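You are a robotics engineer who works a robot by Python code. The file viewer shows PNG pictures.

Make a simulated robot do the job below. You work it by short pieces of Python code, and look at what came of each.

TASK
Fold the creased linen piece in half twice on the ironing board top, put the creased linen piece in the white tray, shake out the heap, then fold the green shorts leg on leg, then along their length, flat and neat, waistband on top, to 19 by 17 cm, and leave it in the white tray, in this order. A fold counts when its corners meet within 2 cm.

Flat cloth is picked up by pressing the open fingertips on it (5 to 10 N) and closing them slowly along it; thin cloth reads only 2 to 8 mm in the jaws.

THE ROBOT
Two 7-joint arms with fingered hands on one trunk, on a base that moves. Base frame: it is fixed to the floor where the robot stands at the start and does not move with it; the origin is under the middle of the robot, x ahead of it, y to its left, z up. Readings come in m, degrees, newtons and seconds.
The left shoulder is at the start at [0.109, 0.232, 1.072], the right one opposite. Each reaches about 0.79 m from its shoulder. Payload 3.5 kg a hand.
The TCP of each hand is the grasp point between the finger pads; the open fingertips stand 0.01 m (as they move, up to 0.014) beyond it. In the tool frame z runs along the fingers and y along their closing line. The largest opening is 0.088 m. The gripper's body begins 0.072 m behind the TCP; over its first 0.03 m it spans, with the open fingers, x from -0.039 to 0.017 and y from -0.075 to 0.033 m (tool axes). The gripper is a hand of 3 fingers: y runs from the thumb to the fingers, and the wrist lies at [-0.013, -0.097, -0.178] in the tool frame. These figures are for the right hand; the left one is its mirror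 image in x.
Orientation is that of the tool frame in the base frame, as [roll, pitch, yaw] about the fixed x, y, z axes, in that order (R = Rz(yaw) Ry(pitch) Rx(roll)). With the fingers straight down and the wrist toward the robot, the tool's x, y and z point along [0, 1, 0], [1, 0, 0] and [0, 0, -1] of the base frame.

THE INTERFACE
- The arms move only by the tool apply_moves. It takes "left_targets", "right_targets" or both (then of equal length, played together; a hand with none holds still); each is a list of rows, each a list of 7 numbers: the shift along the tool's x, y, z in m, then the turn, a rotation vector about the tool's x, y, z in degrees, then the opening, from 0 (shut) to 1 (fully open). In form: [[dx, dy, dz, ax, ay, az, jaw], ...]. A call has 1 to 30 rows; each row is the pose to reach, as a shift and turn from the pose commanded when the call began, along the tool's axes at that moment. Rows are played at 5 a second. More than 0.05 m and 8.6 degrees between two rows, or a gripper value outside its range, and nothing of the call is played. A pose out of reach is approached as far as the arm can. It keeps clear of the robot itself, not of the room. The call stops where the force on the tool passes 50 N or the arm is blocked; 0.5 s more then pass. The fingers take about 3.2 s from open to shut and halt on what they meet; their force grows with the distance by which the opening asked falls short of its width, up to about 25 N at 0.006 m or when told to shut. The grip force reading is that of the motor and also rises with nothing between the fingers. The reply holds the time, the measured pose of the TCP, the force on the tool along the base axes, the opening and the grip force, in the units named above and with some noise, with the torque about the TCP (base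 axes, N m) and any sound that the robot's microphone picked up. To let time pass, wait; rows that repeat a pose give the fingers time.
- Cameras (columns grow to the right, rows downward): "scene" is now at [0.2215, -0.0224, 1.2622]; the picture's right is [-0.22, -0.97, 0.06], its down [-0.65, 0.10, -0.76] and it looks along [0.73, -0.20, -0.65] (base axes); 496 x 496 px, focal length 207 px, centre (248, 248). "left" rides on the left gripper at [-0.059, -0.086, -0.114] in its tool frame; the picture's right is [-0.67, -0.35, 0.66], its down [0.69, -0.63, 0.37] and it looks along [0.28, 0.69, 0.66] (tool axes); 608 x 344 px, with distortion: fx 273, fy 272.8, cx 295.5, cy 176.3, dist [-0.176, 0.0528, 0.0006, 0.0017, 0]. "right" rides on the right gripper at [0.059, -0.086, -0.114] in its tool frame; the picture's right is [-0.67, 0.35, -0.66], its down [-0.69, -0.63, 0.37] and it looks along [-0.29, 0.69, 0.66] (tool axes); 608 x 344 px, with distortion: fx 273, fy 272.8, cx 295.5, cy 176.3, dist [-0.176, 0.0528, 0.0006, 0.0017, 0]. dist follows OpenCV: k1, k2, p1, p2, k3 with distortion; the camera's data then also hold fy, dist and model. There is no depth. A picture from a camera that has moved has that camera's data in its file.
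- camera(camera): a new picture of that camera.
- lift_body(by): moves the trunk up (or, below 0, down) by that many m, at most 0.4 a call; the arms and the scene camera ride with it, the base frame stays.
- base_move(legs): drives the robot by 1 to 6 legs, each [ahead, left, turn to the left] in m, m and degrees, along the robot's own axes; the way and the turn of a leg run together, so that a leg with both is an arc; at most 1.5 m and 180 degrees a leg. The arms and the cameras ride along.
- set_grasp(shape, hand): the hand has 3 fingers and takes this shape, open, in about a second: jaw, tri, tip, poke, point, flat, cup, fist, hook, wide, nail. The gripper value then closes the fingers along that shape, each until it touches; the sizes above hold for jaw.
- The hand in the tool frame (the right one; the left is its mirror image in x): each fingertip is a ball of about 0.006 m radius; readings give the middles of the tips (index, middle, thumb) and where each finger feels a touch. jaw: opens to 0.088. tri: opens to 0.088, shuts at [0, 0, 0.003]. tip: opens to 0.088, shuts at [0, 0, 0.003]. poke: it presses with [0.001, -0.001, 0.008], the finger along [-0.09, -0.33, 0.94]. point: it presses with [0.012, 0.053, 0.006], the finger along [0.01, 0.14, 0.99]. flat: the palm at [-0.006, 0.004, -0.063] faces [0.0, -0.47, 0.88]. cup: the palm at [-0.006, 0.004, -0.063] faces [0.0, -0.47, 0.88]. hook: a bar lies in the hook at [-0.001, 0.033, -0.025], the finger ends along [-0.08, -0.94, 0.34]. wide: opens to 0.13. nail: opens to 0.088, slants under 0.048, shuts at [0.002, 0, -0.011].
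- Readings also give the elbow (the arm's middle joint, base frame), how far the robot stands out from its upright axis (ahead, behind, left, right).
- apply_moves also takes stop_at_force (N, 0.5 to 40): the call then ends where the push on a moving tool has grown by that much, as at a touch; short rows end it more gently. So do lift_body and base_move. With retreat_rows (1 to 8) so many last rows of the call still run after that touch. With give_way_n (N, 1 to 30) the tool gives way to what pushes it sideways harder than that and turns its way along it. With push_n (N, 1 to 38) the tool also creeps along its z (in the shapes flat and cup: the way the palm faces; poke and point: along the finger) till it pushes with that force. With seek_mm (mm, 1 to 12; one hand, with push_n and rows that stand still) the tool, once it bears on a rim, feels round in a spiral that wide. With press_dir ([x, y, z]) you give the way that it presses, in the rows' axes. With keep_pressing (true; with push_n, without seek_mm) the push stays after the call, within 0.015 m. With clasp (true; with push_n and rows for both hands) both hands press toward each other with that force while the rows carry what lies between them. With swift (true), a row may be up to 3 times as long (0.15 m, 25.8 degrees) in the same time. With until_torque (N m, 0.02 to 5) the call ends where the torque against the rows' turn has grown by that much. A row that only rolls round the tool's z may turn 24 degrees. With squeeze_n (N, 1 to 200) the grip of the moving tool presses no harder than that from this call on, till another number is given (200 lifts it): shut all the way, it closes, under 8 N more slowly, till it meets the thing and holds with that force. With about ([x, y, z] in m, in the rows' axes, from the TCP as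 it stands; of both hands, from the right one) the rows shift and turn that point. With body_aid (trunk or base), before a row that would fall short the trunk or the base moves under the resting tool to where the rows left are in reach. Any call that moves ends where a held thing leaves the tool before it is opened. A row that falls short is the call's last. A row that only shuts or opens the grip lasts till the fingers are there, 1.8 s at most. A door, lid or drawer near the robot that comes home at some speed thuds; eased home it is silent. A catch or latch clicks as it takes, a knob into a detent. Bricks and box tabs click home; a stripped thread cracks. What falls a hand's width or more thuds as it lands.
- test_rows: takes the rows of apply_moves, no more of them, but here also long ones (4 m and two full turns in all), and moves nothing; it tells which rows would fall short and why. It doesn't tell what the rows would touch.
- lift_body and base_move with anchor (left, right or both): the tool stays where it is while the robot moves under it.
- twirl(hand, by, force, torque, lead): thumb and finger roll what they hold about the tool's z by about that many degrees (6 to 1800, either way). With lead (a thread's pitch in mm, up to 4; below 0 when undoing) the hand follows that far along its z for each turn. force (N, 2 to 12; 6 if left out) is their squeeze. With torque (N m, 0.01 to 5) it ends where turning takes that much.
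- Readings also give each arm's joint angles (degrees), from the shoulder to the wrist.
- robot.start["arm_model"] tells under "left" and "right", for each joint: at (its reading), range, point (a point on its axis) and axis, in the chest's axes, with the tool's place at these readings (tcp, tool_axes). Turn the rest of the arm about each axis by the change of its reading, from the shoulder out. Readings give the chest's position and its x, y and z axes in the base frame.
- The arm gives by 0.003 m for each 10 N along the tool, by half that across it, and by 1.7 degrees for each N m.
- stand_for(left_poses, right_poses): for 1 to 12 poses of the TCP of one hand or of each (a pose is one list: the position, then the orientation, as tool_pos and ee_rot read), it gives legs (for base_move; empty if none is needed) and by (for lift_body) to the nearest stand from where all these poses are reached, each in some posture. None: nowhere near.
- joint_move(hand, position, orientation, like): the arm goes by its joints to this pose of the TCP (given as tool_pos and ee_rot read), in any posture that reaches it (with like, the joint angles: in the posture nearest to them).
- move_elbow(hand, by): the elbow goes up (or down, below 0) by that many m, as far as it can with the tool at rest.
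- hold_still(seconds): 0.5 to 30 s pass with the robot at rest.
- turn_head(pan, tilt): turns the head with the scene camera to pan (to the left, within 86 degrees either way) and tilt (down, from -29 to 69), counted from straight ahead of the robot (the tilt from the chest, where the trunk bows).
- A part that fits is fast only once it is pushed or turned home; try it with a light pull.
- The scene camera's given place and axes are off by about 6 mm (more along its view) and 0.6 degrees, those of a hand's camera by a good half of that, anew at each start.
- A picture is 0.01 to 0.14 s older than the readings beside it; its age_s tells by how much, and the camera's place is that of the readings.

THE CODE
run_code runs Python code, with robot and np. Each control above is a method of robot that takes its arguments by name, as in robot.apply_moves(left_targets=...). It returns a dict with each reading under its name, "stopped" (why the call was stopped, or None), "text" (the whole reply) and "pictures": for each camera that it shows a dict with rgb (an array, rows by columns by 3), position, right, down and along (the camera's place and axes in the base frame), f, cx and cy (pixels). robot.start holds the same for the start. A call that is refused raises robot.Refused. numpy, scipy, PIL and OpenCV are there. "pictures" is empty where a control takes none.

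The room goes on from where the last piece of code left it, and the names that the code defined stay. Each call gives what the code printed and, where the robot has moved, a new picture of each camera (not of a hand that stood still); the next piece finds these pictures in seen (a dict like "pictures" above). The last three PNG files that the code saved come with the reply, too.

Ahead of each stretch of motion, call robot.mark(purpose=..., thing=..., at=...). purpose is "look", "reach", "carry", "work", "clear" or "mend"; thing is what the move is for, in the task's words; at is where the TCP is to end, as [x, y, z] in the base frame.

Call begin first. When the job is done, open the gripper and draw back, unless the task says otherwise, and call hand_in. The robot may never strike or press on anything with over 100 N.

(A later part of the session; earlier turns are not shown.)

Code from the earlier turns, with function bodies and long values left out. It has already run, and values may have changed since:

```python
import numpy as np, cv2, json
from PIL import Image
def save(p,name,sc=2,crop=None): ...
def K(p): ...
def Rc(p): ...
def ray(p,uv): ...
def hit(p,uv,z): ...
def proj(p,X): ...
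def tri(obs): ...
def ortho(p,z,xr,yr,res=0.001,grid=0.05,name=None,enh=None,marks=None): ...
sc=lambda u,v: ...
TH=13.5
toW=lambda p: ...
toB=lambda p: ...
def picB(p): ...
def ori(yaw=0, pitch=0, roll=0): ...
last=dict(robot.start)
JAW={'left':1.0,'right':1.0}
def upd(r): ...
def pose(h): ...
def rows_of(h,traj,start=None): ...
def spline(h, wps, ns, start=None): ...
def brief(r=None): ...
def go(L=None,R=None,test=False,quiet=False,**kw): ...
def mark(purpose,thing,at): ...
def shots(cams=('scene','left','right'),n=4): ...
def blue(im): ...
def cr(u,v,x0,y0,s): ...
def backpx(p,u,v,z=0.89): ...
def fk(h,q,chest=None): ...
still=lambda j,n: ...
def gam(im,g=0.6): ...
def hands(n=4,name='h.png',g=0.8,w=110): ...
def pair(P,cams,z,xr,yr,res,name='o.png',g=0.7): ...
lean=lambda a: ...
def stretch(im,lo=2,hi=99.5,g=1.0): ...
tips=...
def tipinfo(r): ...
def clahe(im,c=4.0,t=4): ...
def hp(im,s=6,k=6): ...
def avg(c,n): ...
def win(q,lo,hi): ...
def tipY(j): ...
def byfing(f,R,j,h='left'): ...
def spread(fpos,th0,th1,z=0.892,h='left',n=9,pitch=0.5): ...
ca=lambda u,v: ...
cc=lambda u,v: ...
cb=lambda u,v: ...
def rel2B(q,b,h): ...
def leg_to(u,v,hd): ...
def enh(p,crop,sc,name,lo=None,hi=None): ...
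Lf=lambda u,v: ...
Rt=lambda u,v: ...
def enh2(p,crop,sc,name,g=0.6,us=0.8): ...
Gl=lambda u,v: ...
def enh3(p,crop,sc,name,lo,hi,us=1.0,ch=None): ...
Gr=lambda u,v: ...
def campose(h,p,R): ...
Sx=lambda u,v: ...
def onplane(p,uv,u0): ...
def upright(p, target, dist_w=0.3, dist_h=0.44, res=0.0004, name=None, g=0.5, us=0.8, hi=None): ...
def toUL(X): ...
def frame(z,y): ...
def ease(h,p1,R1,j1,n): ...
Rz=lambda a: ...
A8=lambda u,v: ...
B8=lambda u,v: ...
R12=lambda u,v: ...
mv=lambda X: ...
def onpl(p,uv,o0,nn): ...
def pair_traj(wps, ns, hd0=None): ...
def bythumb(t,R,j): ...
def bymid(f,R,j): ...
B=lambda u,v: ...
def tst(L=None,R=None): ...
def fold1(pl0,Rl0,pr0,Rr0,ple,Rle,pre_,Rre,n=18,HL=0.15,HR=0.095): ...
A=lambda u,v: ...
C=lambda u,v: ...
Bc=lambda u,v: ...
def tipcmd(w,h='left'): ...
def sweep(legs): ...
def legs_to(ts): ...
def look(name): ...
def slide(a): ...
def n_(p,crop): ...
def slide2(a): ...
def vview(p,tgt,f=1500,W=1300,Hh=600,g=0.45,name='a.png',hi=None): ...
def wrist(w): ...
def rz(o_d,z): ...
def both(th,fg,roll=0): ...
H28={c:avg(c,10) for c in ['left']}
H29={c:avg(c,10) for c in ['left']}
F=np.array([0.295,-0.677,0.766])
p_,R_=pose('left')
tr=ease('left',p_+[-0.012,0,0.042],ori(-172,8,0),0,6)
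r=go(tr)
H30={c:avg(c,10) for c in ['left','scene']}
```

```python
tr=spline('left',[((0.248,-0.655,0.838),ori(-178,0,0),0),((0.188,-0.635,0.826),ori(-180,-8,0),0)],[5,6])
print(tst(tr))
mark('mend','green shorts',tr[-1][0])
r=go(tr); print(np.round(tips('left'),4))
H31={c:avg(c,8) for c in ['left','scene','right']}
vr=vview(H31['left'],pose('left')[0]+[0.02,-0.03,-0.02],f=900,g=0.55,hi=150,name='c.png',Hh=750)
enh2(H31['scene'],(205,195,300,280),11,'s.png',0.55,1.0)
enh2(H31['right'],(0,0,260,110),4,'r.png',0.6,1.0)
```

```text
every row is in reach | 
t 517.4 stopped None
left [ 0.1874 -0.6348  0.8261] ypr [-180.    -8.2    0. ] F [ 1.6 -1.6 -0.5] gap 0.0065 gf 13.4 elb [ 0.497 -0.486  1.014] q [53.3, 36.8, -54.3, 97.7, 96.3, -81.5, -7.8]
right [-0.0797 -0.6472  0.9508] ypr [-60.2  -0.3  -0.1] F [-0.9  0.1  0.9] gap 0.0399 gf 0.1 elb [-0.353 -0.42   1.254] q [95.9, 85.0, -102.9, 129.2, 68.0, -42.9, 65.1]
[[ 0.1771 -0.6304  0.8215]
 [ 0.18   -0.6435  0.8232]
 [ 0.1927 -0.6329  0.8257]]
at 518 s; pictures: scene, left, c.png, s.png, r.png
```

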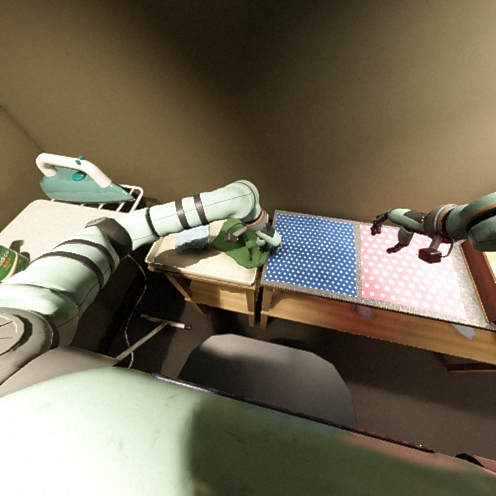

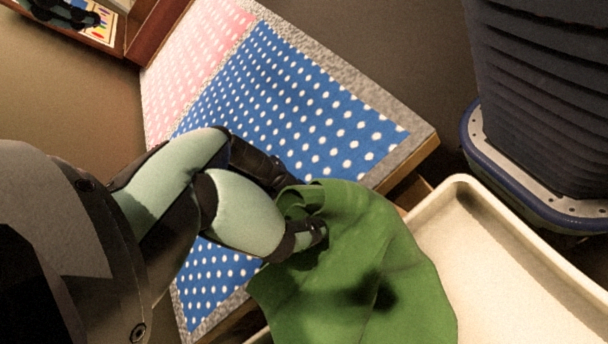

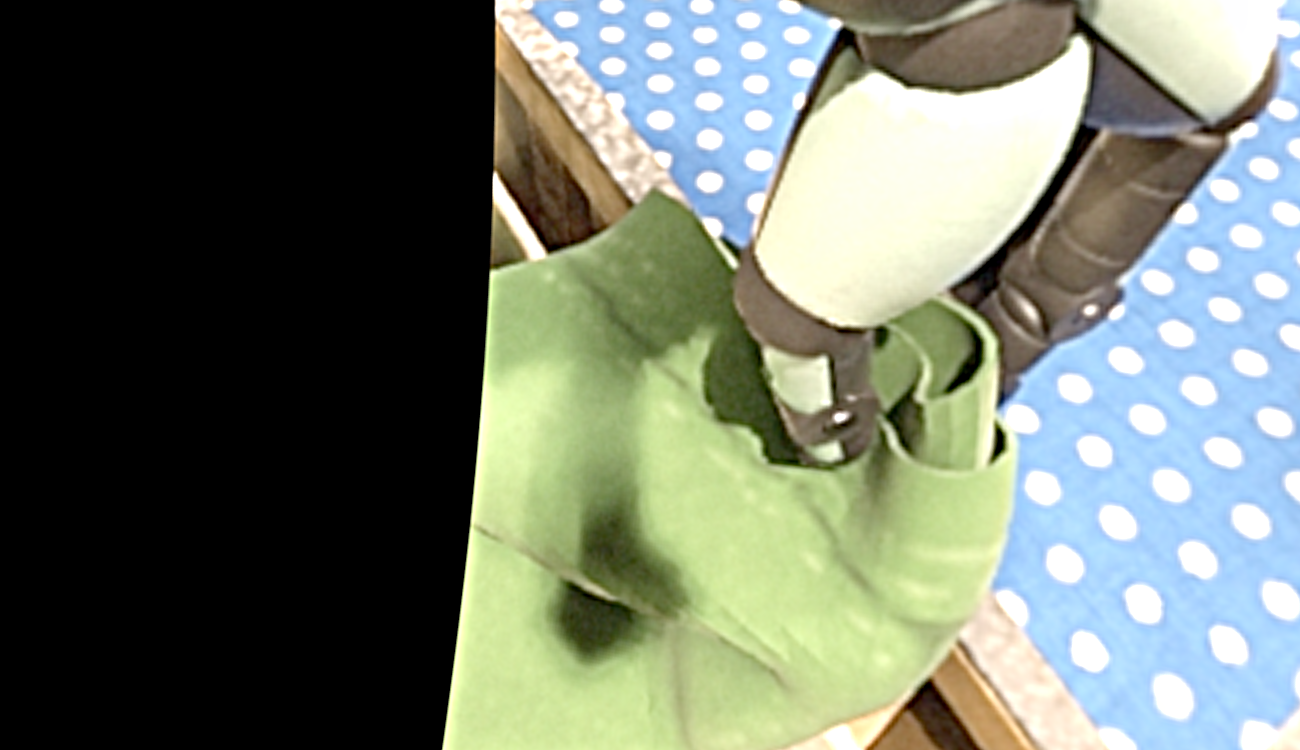

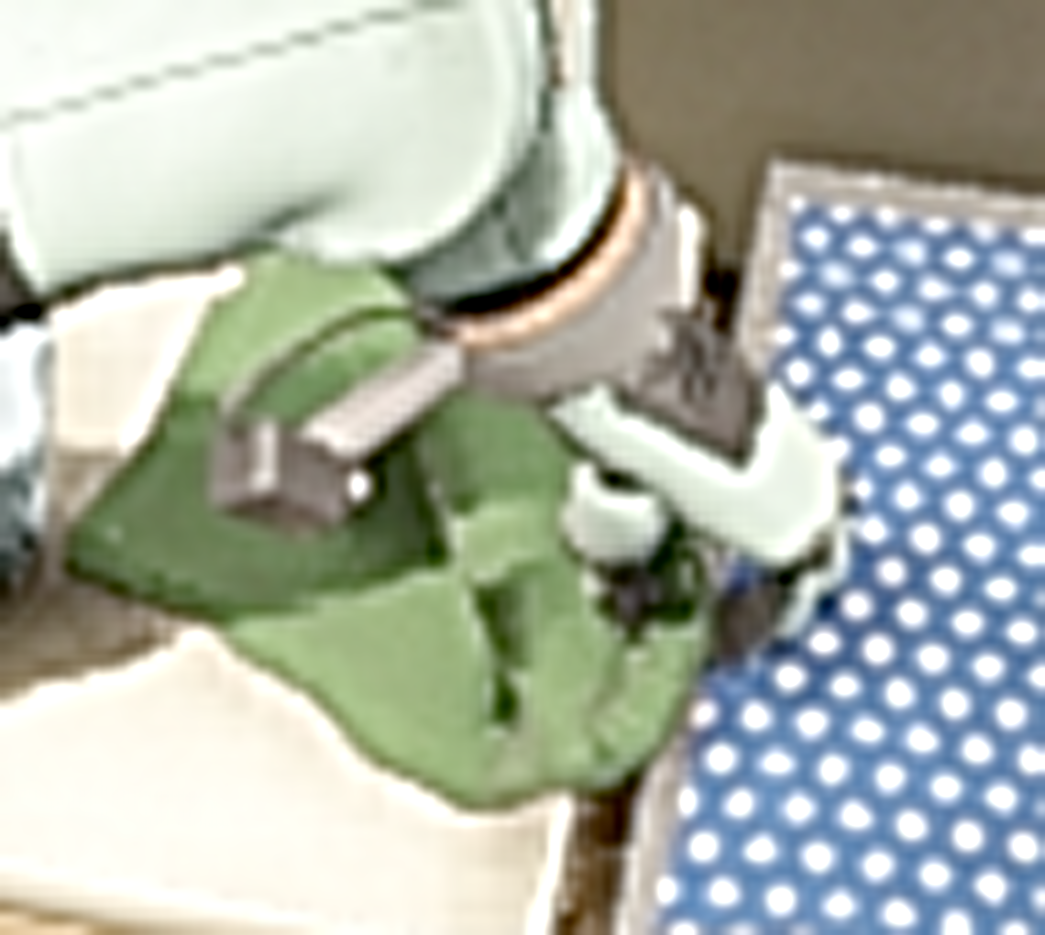

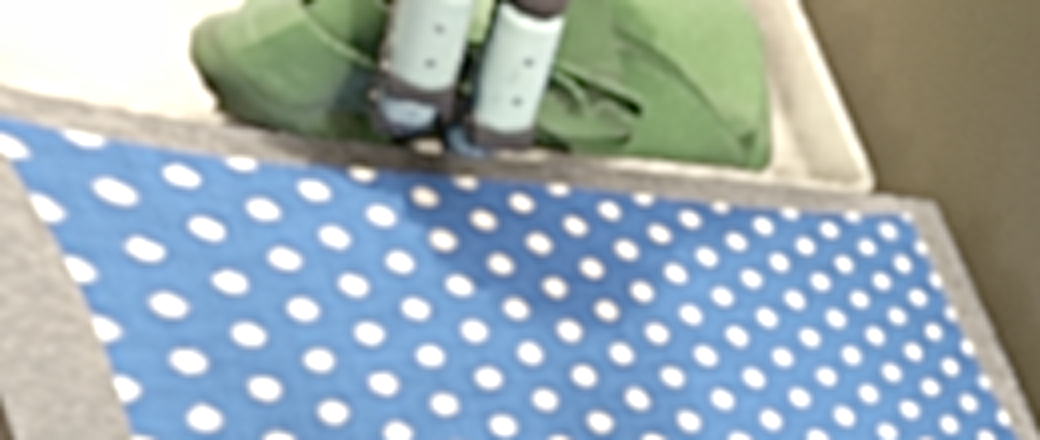

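```python
for zc,uc in [(0.95,0.17)]:
  for dv in [0.05,0.07,0.09,0.11]:
    for yawR,pitR,rollR in [(0,0,0),(0,15,0),(20,10,-15)]:
        Lp=spline('left',[((uc,-0.635,zc),ori(-180,10,0),0),((uc,-0.635,zc),ori(-180,10,0),0)],[4,12])
        Rp=spline('right',[((uc-0.1,-0.635-dv,zc+0.06),ori(yawR,pitR,rollR),0.6),((uc,-0.635-dv,zc),ori(yawR,pitR,rollR),0.6)],[12,4])
        print(dv,yawR,pitR,rollR,tst(Lp,Rp)[:200])
```

```text
0.05 0 0 0 every row is in reach | 
0.05 0 15 0 every row is in reach | 
0.05 20 10 -15 every row is in reach | 
0.07 0 0 0 every row is in reach | 
0.07 0 15 0 every row is in reach | 
0.07 20 10 -15 every row is in reach | 
0.09 0 0 0 every row is in reach | 
0.09 0 15 0 every row is in reach | 
0.09 20 10 -15 every row is in reach | 
0.11 0 0 0 every row is in reach | 
0.11 0 15 0 every row is in reach | 
0.11 20 10 -15 every row is in reach |
at 518 s; pictures: scene
```

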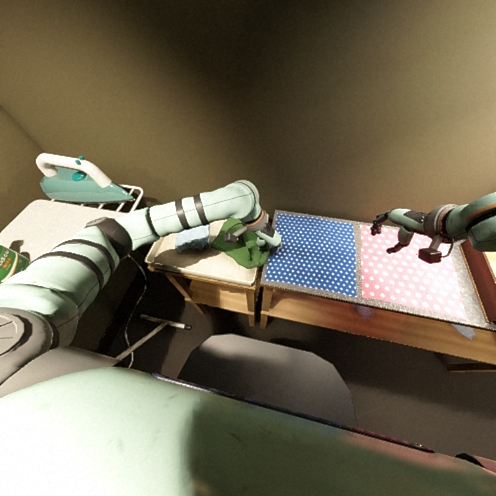

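```python
tr=ease('left',(0.215,-0.622,0.895),ori(-180,0,8),0,6)
mark('mend','green shorts',tr[-1][0])
r=go(tr,quiet=True)
lg=leg_to(0.153,-0.215,-72); print(np.round(lg,3))
r=upd(robot.base_move(legs=[lg],anchor='left')); brief(r)
print(toB([*last['robot x, y, heading'][:2],0]),last['robot x, y, heading'][2]-TH,[l for l in r['text'].split('\n') if 'leant' in l or 'bump' in l])
H32={c:avg(c,6) for c in ['left','scene','right']}
save(gam(H32['scene']['rgb']),'s.png',5,(220,130,400,310))
enh2(H32['left'],(200,120,500,344),3.3,'l.png',0.55,1.0)
```

```text
[1.50e-02 1.80e-02 1.74e+01]
t 522.5 stopped None
left [ 0.2126 -0.6218  0.8945] ypr [ 1.796e+02 -1.000e-01  7.900e+00] F [ 0.6 -0.8 -1.4] gap 0.0065 gf 12.9 elb [ 0.53  -0.43   1.026] q [62.1, 25.3, -55.0, 98.2, 99.1, -80.5, -15.2]
right [ 0.0804 -0.7012  0.9509] ypr [-43.1  -0.2  -0.1] F [-0.3  0.4  0.3] gap 0.0399 gf 0.1 elb [-0.247 -0.565  1.254] q [96.1, 85.2, -102.9, 129.3, 68.2, -43.0, 65.0]
[ 0.15374587 -0.21205022  0.        ] -72.1 []
at 523 s; pictures: scene, right, left, s.png, l.png
```

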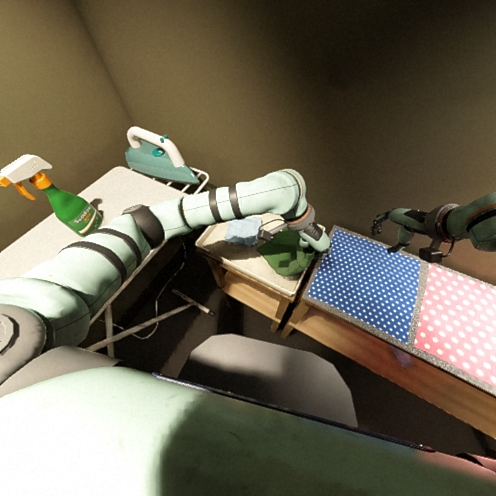

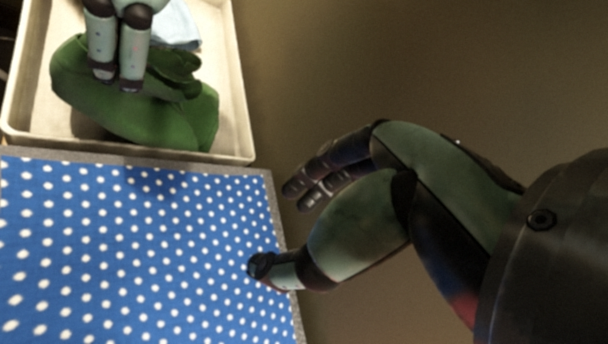

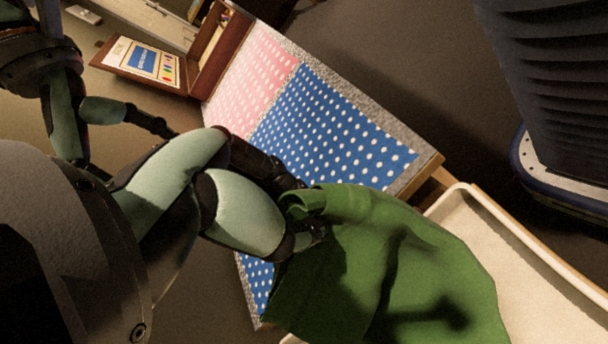

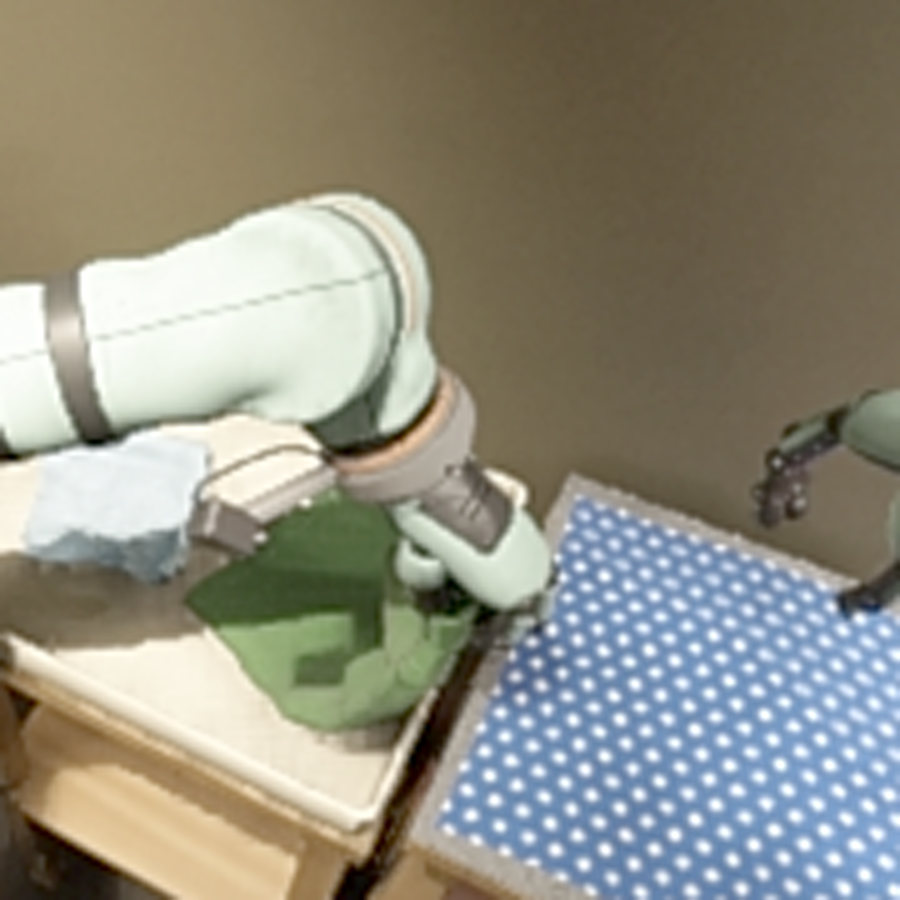

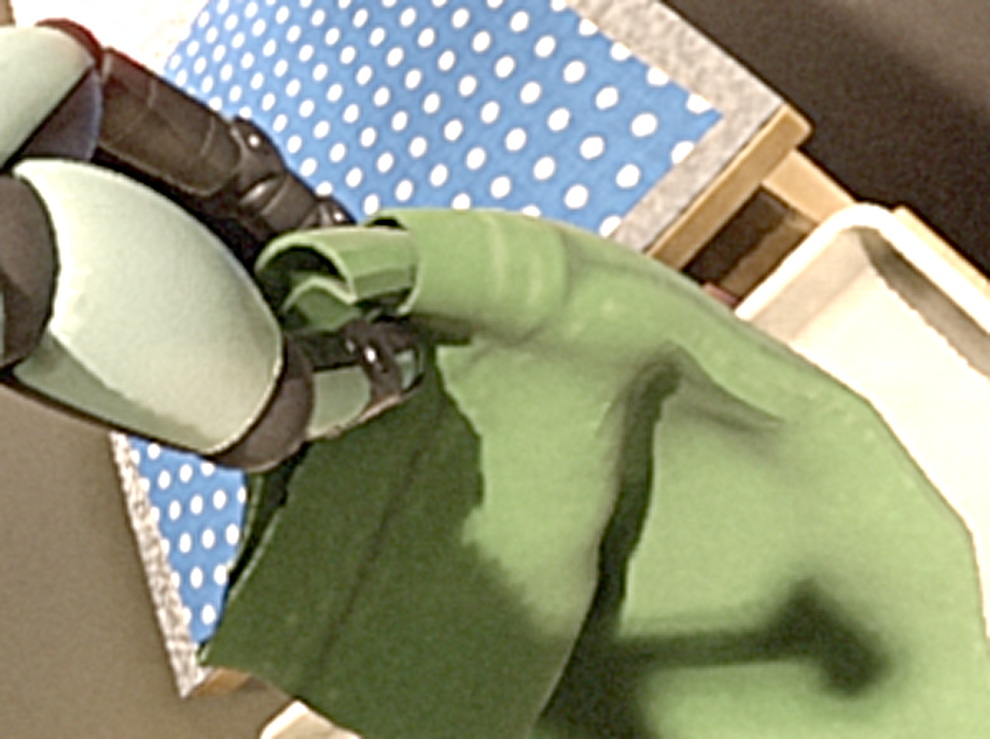

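```python
H32['right']=avg('right',16); H32['left']=avg('left',10)
enh2(H32['right'],(30,10,250,170),5,'r.png',0.55,1.0)
enh2(H32['left'],(220,220,380,344),6,'l.png',0.5,1.0)
print(H32['right']['position'],H32['left']['position'])
```

```text
[ 0.05859411 -0.60067523  1.0646    ] [ 0.29854041 -0.54834365  0.9991    ]
at 523 s; pictures: r.png, l.png
```

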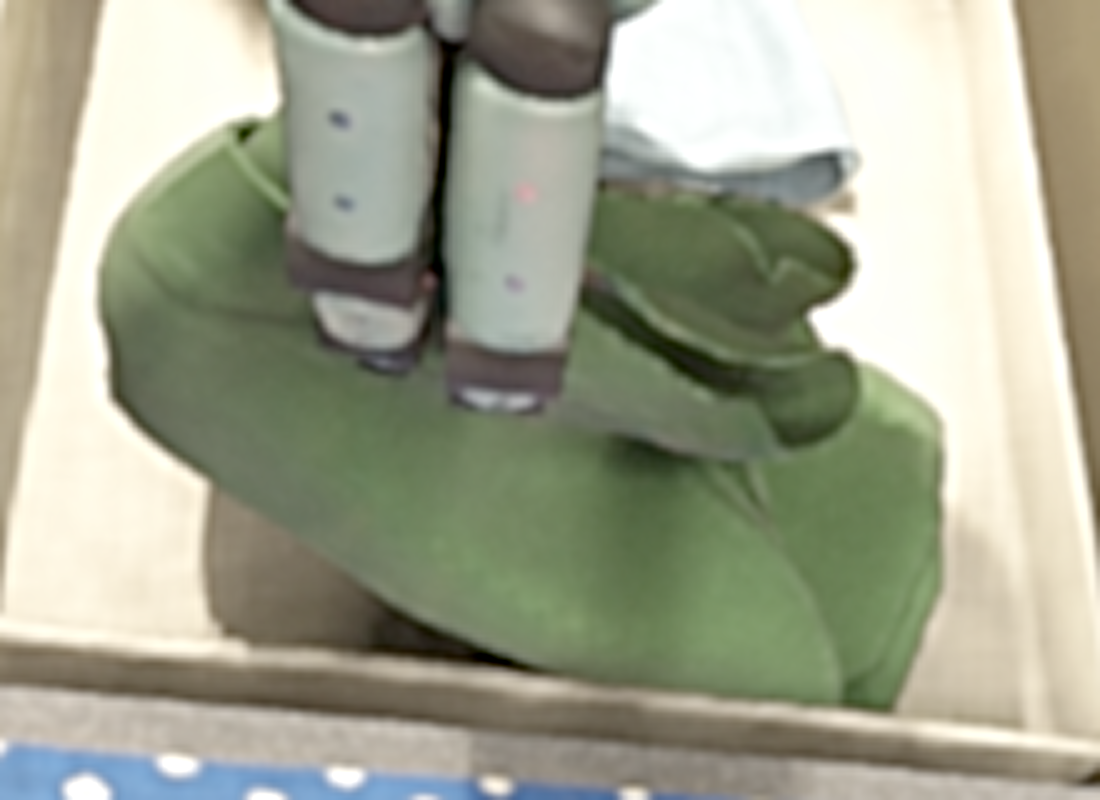

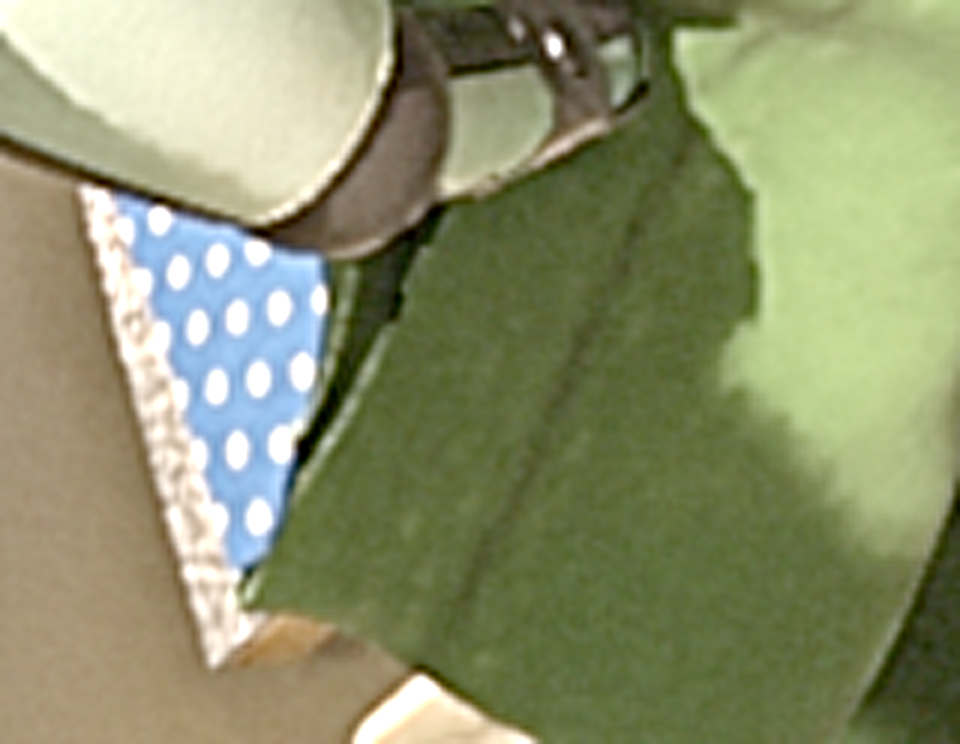

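```python
cR=lambda x,y:(30+x/5,10+y/5); cL=lambda x,y:(220+x/6,220+y/6)
print(tri([(H32['right'],cR(852,262)),(H32['left'],cL(243,600))]))
for xy in [(855,400),(800,445),(770,358),(600,285)]:
    print(xy,[np.round(hit(H32['right'],cR(*xy),z),3) for z in (0.86,0.875,0.89,0.905)])
```

```text
(array([ 0.2364, -0.6851,  0.8955]), [array([-2.6,  1.3]), array([-3.3,  2.6])])
(855, 400) [array([ 0.239, -0.705,  0.86 ]), array([ 0.226, -0.697,  0.875]), array([ 0.213, -0.689,  0.89 ]), array([ 0.2  , -0.682,  0.905])]
(800, 445) [array([ 0.225, -0.692,  0.86 ]), array([ 0.213, -0.686,  0.875]), array([ 0.2  , -0.679,  0.89 ]), array([ 0.188, -0.672,  0.905])]
(770, 358) [array([ 0.244, -0.687,  0.86 ]), array([ 0.231, -0.68 ,  0.875]), array([ 0.217, -0.674,  0.89 ]), array([ 0.203, -0.668,  0.905])]
(600, 285) [array([ 0.251, -0.654,  0.86 ]), array([ 0.237, -0.65 ,  0.875]), array([ 0.223, -0.646,  0.89 ]), array([ 0.209, -0.642,  0.905])]
at 523 s; pictures: none, as the robot has not moved
```

```python
Lp=spline('left',[((0.245,-0.66,0.99),ori(-180,-4,4),0),((0.24,-0.70,1.09),ori(-180,-10,0),0)],[6,8])
Rp=ease('right',(-0.07,-0.63,0.93),ori(-12,8,0),0.45,14)
t=tst(Lp,Rp); print(t,np.round(wrist(Lp[-1]),3))
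if 'every row' in t:
    mark('mend','green shorts',Lp[-1][0])
    r=go(Lp,Rp)
    H33={c:avg(c,4) for c in ['left','scene','right']}
    save(gam(H33['scene']['rgb']),'s.png',5,(200,110,400,310))
    save(gam(H33['right']['rgb']),'r.png',2.5,(0,0,400,300))
```

```text
every row is in reach |  [ 0.305 -0.713  1.282]
t 526.6 stopped None
left [ 0.241  -0.7     1.0899] ypr [180.  -10.2   0. ] F [-0.2 -1.  -1.2] gap 0.0065 gf 12.6 elb [ 0.479 -0.495  1.201] q [97.0, 22.9, -54.5, 66.7, 136.4, -106.6, -8.7]
right [-0.0689 -0.6304  0.9299] ypr [-12.3   8.2   0.1] F [-1.4 -1.2  0.5] gap 0.0399 gf 0.1 elb [-0.331 -0.427  1.26 ] q [88.9, 115.6, -115.2, 127.2, 153.6, -31.5, -72.8]
at 528 s; pictures: scene, right, left, s.png, r.png
```

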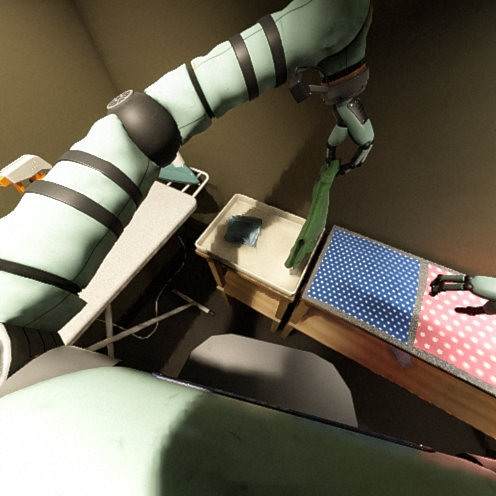

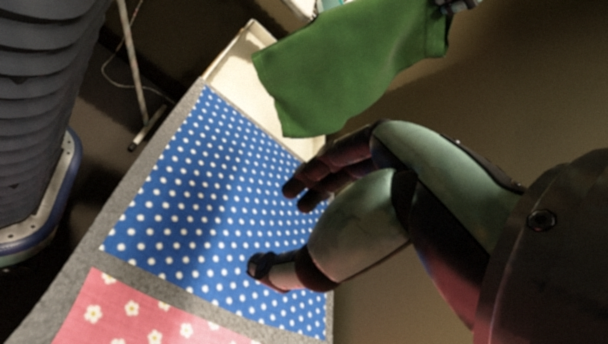

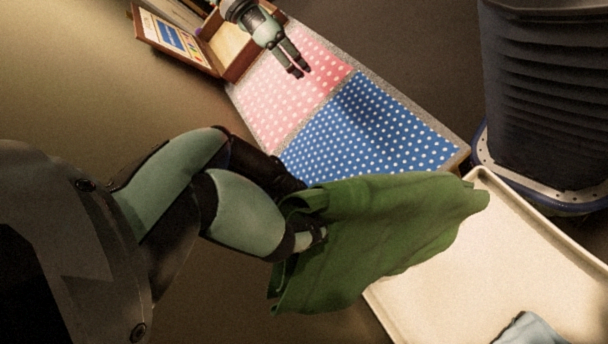

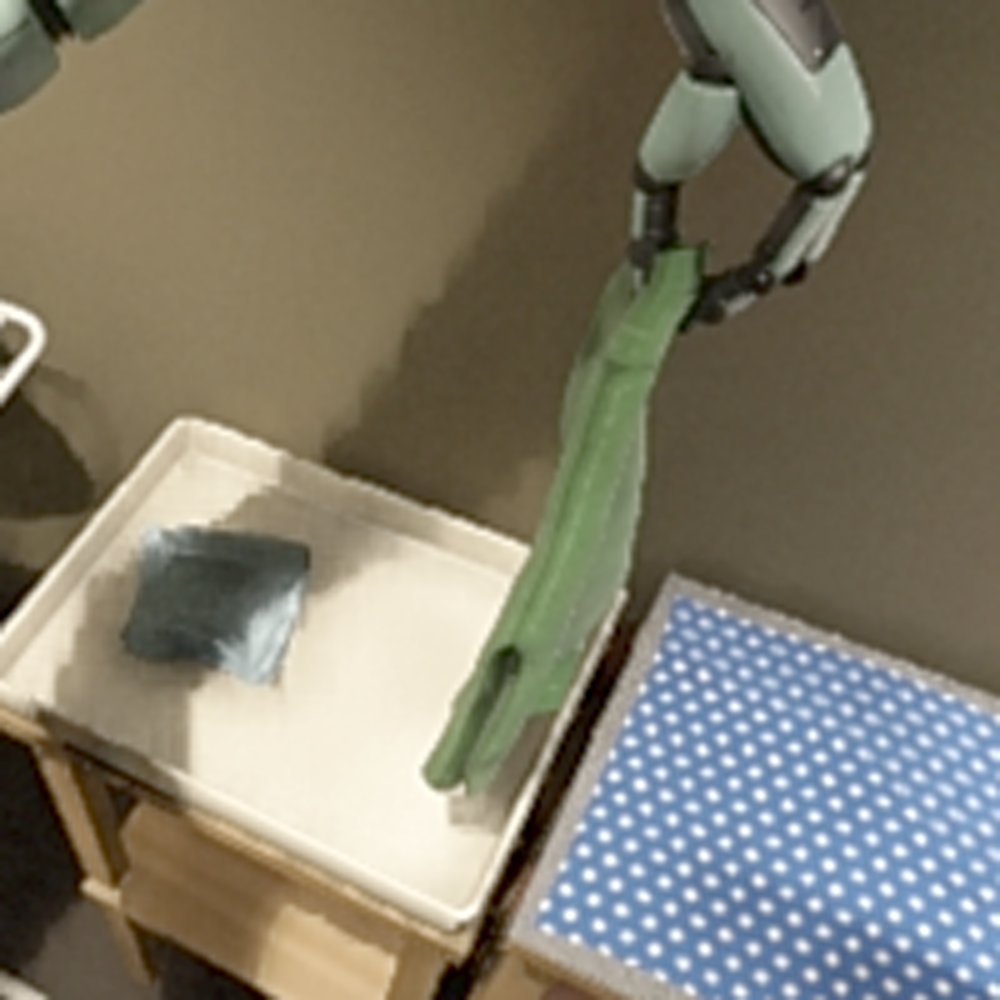

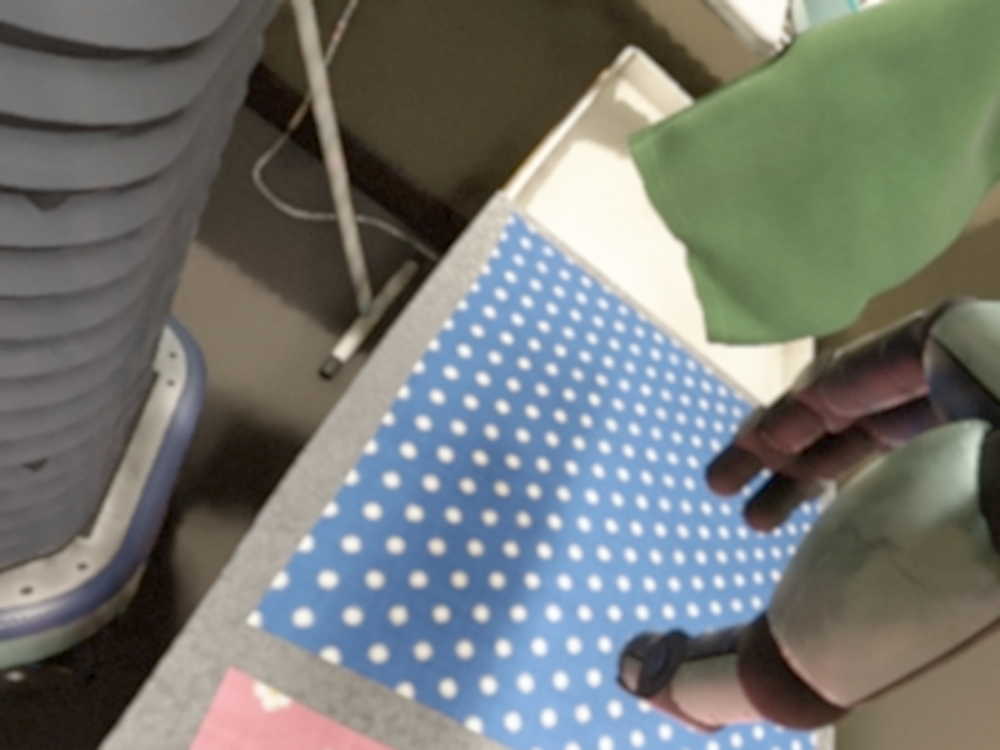

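```python
H33={c:avg(c,10) for c in ['left','scene','right']}
def vplane(p,u,vr_,zr,res=0.0005,g=0.55,hi=140):
    vs=np.arange(vr_[1],vr_[0],-res); zs=np.arange(zr[1],zr[0],-res); ZZ,VV=np.meshgrid(zs,vs,indexing='ij')
    uv=proj(p,np.stack([np.full(VV.size,u),VV.ravel(),ZZ.ravel()],1)).reshape(VV.shape+(2,)).astype(np.float32)
    im=cv2.remap(p['f32'],uv[...,0],uv[...,1],cv2.INTER_CUBIC); im=np.clip(im/hi,0,1)**g*255; b=cv2.GaussianBlur(im,(0,0),5); im=np.clip(im+1.0*(im-b),0,255).astype(np.uint8); ov=im.copy()
    for z in np.arange(np.ceil(zr[0]/0.02)*0.02,zr[1],0.02):
        r=int(round((zr[1]-z)/res)); cv2.line(ov,(0,r),(im.shape[1],r),(255,0,0),1); [cv2.putText(x,'%.2f'%z,(2,r-2),0,0.4,(255,0,255),1) for x in (im,ov)]
    for v in np.arange(np.ceil(vr_[0]/0.04)*0.04,vr_[1],0.04):
        c=int(round((vr_[1]-v)/res)); cv2.line(ov,(c,0),(c,im.shape[0]),(255,0,0),1); [cv2.putText(x,'%.2f'%v,(c+2,12),0,0.4,(255,0,255),1) for x in (im,ov)]
    return cv2.addWeighted(im,0.75,ov,0.25,0)
save(vplane(H33['right'],0.243,(-0.84,-0.56),(0.78,1.14),res=0.0004),'a.png',1)
enh2(H33['scene'],(275,150,350,280),8,'s.png',0.6,1.0)
enh2(H33['left'],(250,150,510,330),4,'l.png',0.5,1.0)
```

```text
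at 528 s; pictures: a.png, s.png, l.png
```

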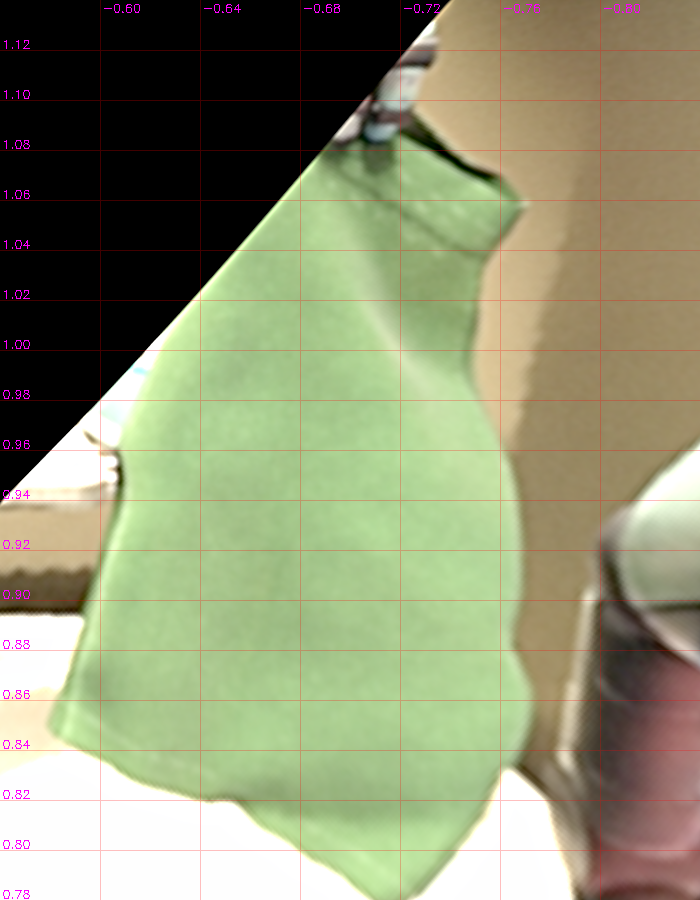

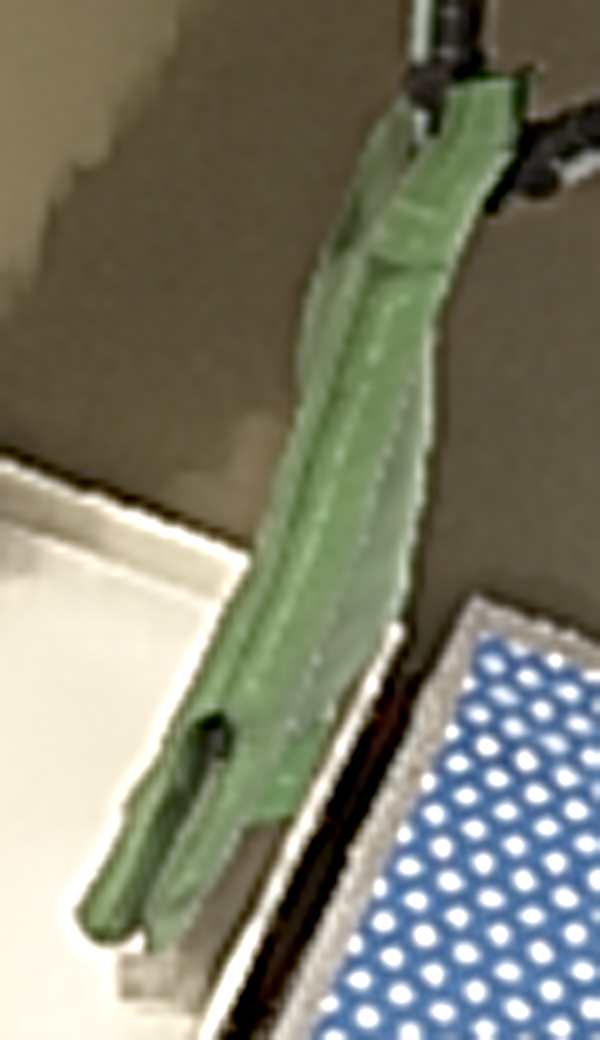

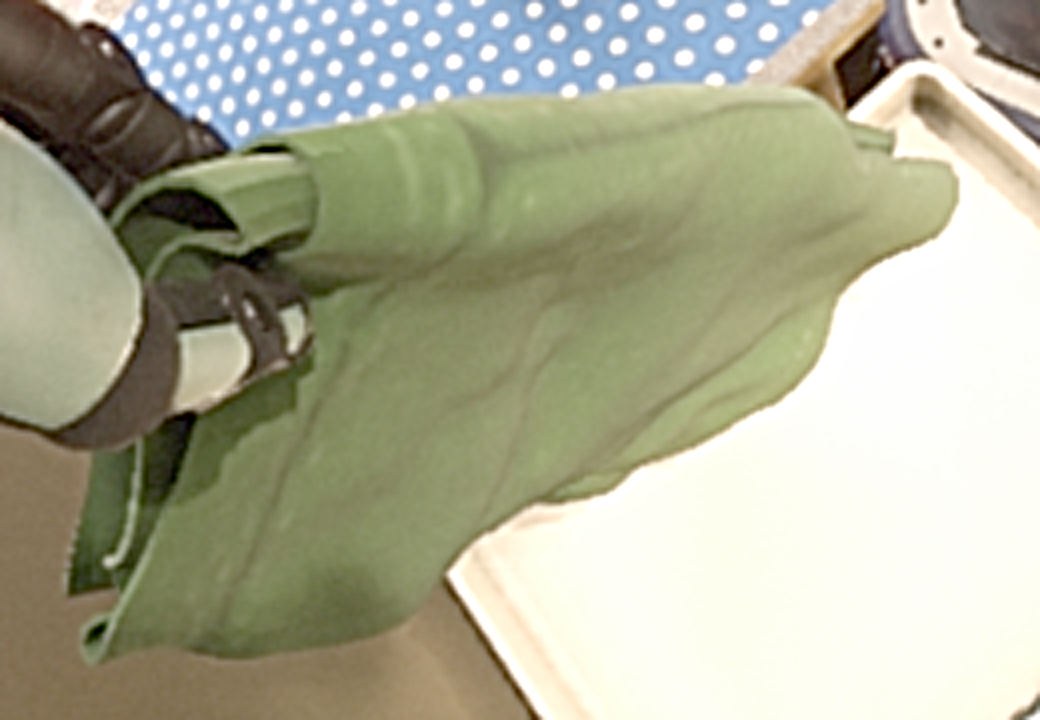

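```python
tr=spline('left',[((0.145,-0.752,1.108),ori(-160,-8,0),0),((0.172,-0.744,1.058),ori(-158,-6,0),0),((0.24,-0.717,0.995),ori(-158,-6,0),0),((0.32,-0.685,0.925),ori(-158,-8,0),0)],[9,5,6,7])
t=tst(tr); print(t,np.round(min(wrist(w)[1] for w in tr),3))
if 'every row' in t:
    mark('mend','green shorts',tr[-1][0])
    r=go(tr); print([l for l in r['text'].split('\n') if 'leant' in l])
    H34={c:avg(c,6) for c in ['left','scene','right']}
    save(gam(H34['scene']['rgb']),'s.png',6,(200,160,380,320))
    vview(H34['right'],(0.17,-0.70,0.81),f=1700,g=0.55,hi=160,name='r.png',W=1100,Hh=700)
    ortho(H34['right'],0.80,(0.05,0.35),(-0.86,-0.54),res=0.0005,grid=0.02,enh=gam,name='o.png')
```

```text
every row is in reach |  -0.743
t 533.9 stopped None
left [ 0.3192 -0.6844  0.9245] ypr [-158.    -7.6   -0.2] F [ 0.2 -1.4 -0.7] gap 0.0065 gf 12.7 elb [ 0.57  -0.441  1.104] q [74.6, 36.5, -60.7, 86.4, 110.5, -79.4, -3.6]
right [-0.0689 -0.6303  0.93  ] ypr [-12.3   8.2   0.1] F [-0.9 -0.9 -0.2] gap 0.0399 gf 0.1 elb [-0.331 -0.427  1.26 ] q [89.0, 115.6, -115.2, 127.1, 153.8, -31.6, -72.9]
[]
at 534 s; pictures: scene, left, s.png, r.png, o.png
```

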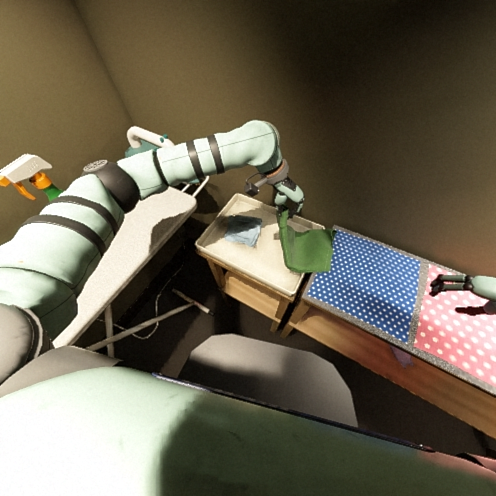

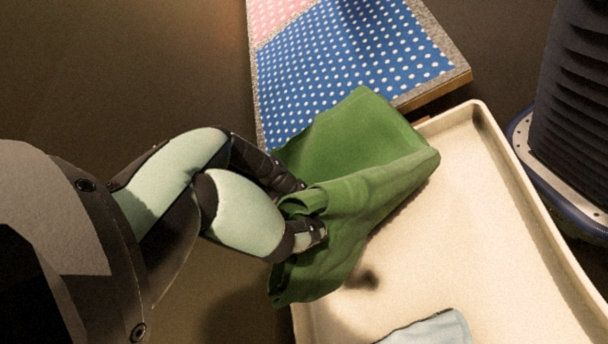

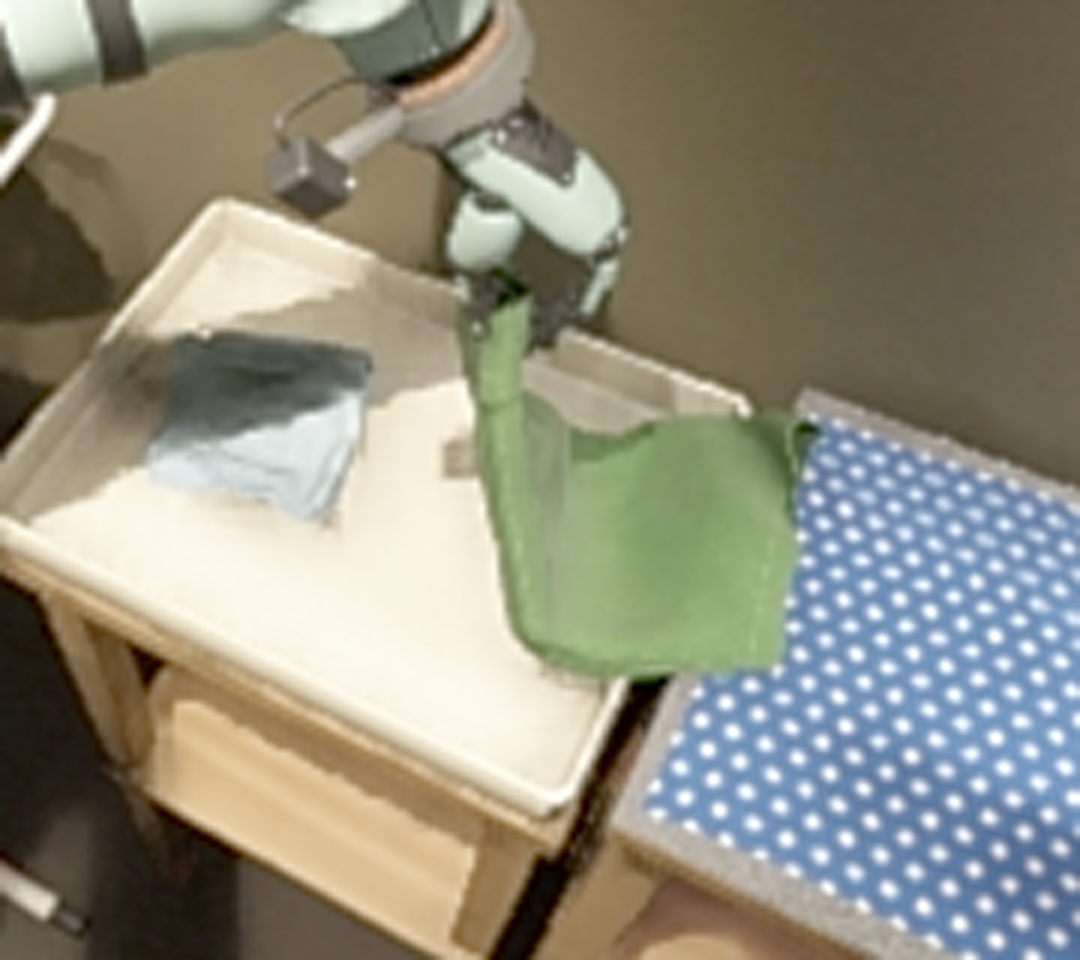

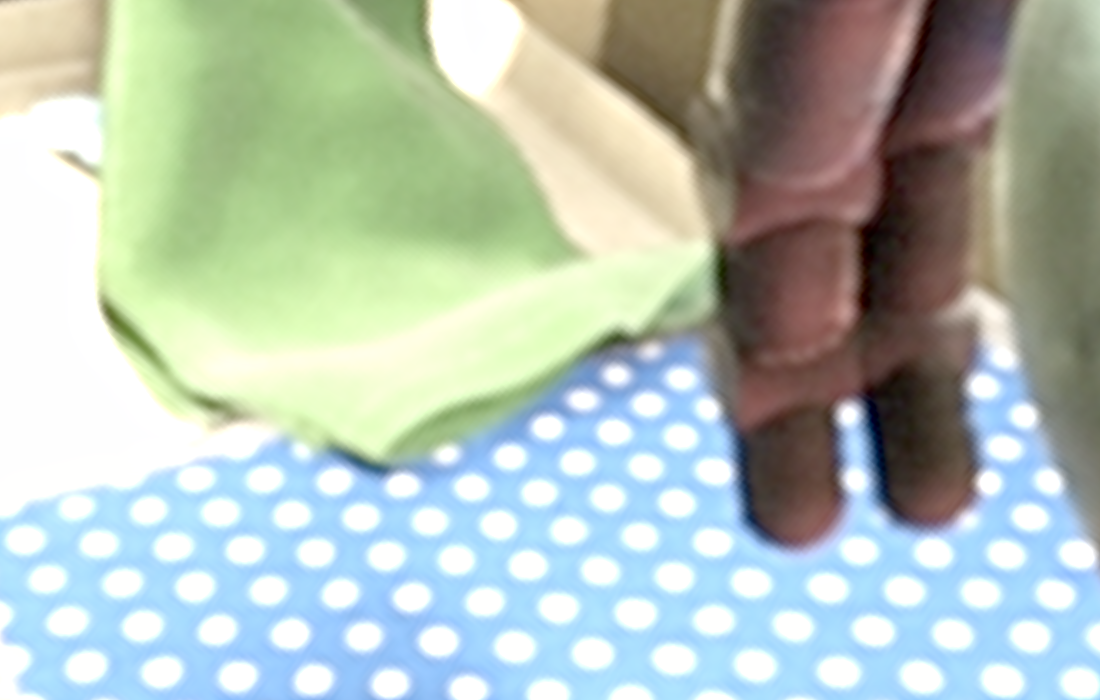

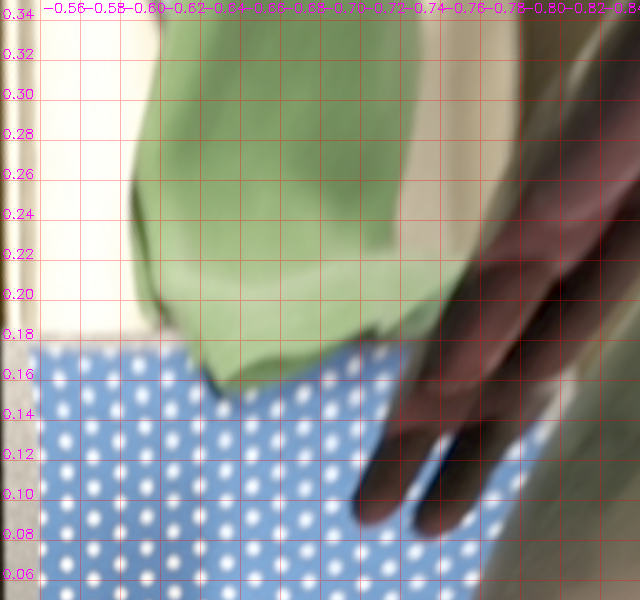

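```python
print(pose('left'), JAW)
```

```text
(array([ 0.31924213, -0.68443663,  0.9245    ]), array([[ 0.37460431, -0.91921199,  0.12132986],
       [-0.92717821, -0.37088783,  0.05275216],
       [-0.00349065, -0.13225558, -0.9912095 ]])) {'left': np.float64(0.0), 'right': np.float64(0.45)}
at 534 s; pictures: none, as the robot has not moved
```

```python
H={c:avg(c,6) for c in ['scene','left','right']}
H35=H
enh2(H['scene'],(170,160,350,320),6,'s.png',0.55,1.0)
Image.fromarray(gam(H['left']['rgb'])).resize((1216,688),Image.BICUBIC).save('l.png')
Image.fromarray(gam(H['right']['rgb'])).resize((1216,688),Image.BICUBIC).save('r.png')
brief()
```

```text
t 533.9 stopped None
left [ 0.3192 -0.6844  0.9245] ypr [-158.    -7.6   -0.2] F [ 0.2 -1.4 -0.7] gap 0.0065 gf 12.7 elb [ 0.57  -0.441  1.104] q [74.6, 36.5, -60.7, 86.4, 110.5, -79.4, -3.6]
right [-0.0689 -0.6303  0.93  ] ypr [-12.3   8.2   0.1] F [-0.9 -0.9 -0.2] gap 0.0399 gf 0.1 elb [-0.331 -0.427  1.26 ] q [89.0, 115.6, -115.2, 127.1, 153.8, -31.6, -72.9]
at 534 s; pictures: s.png, l.png, r.png
```

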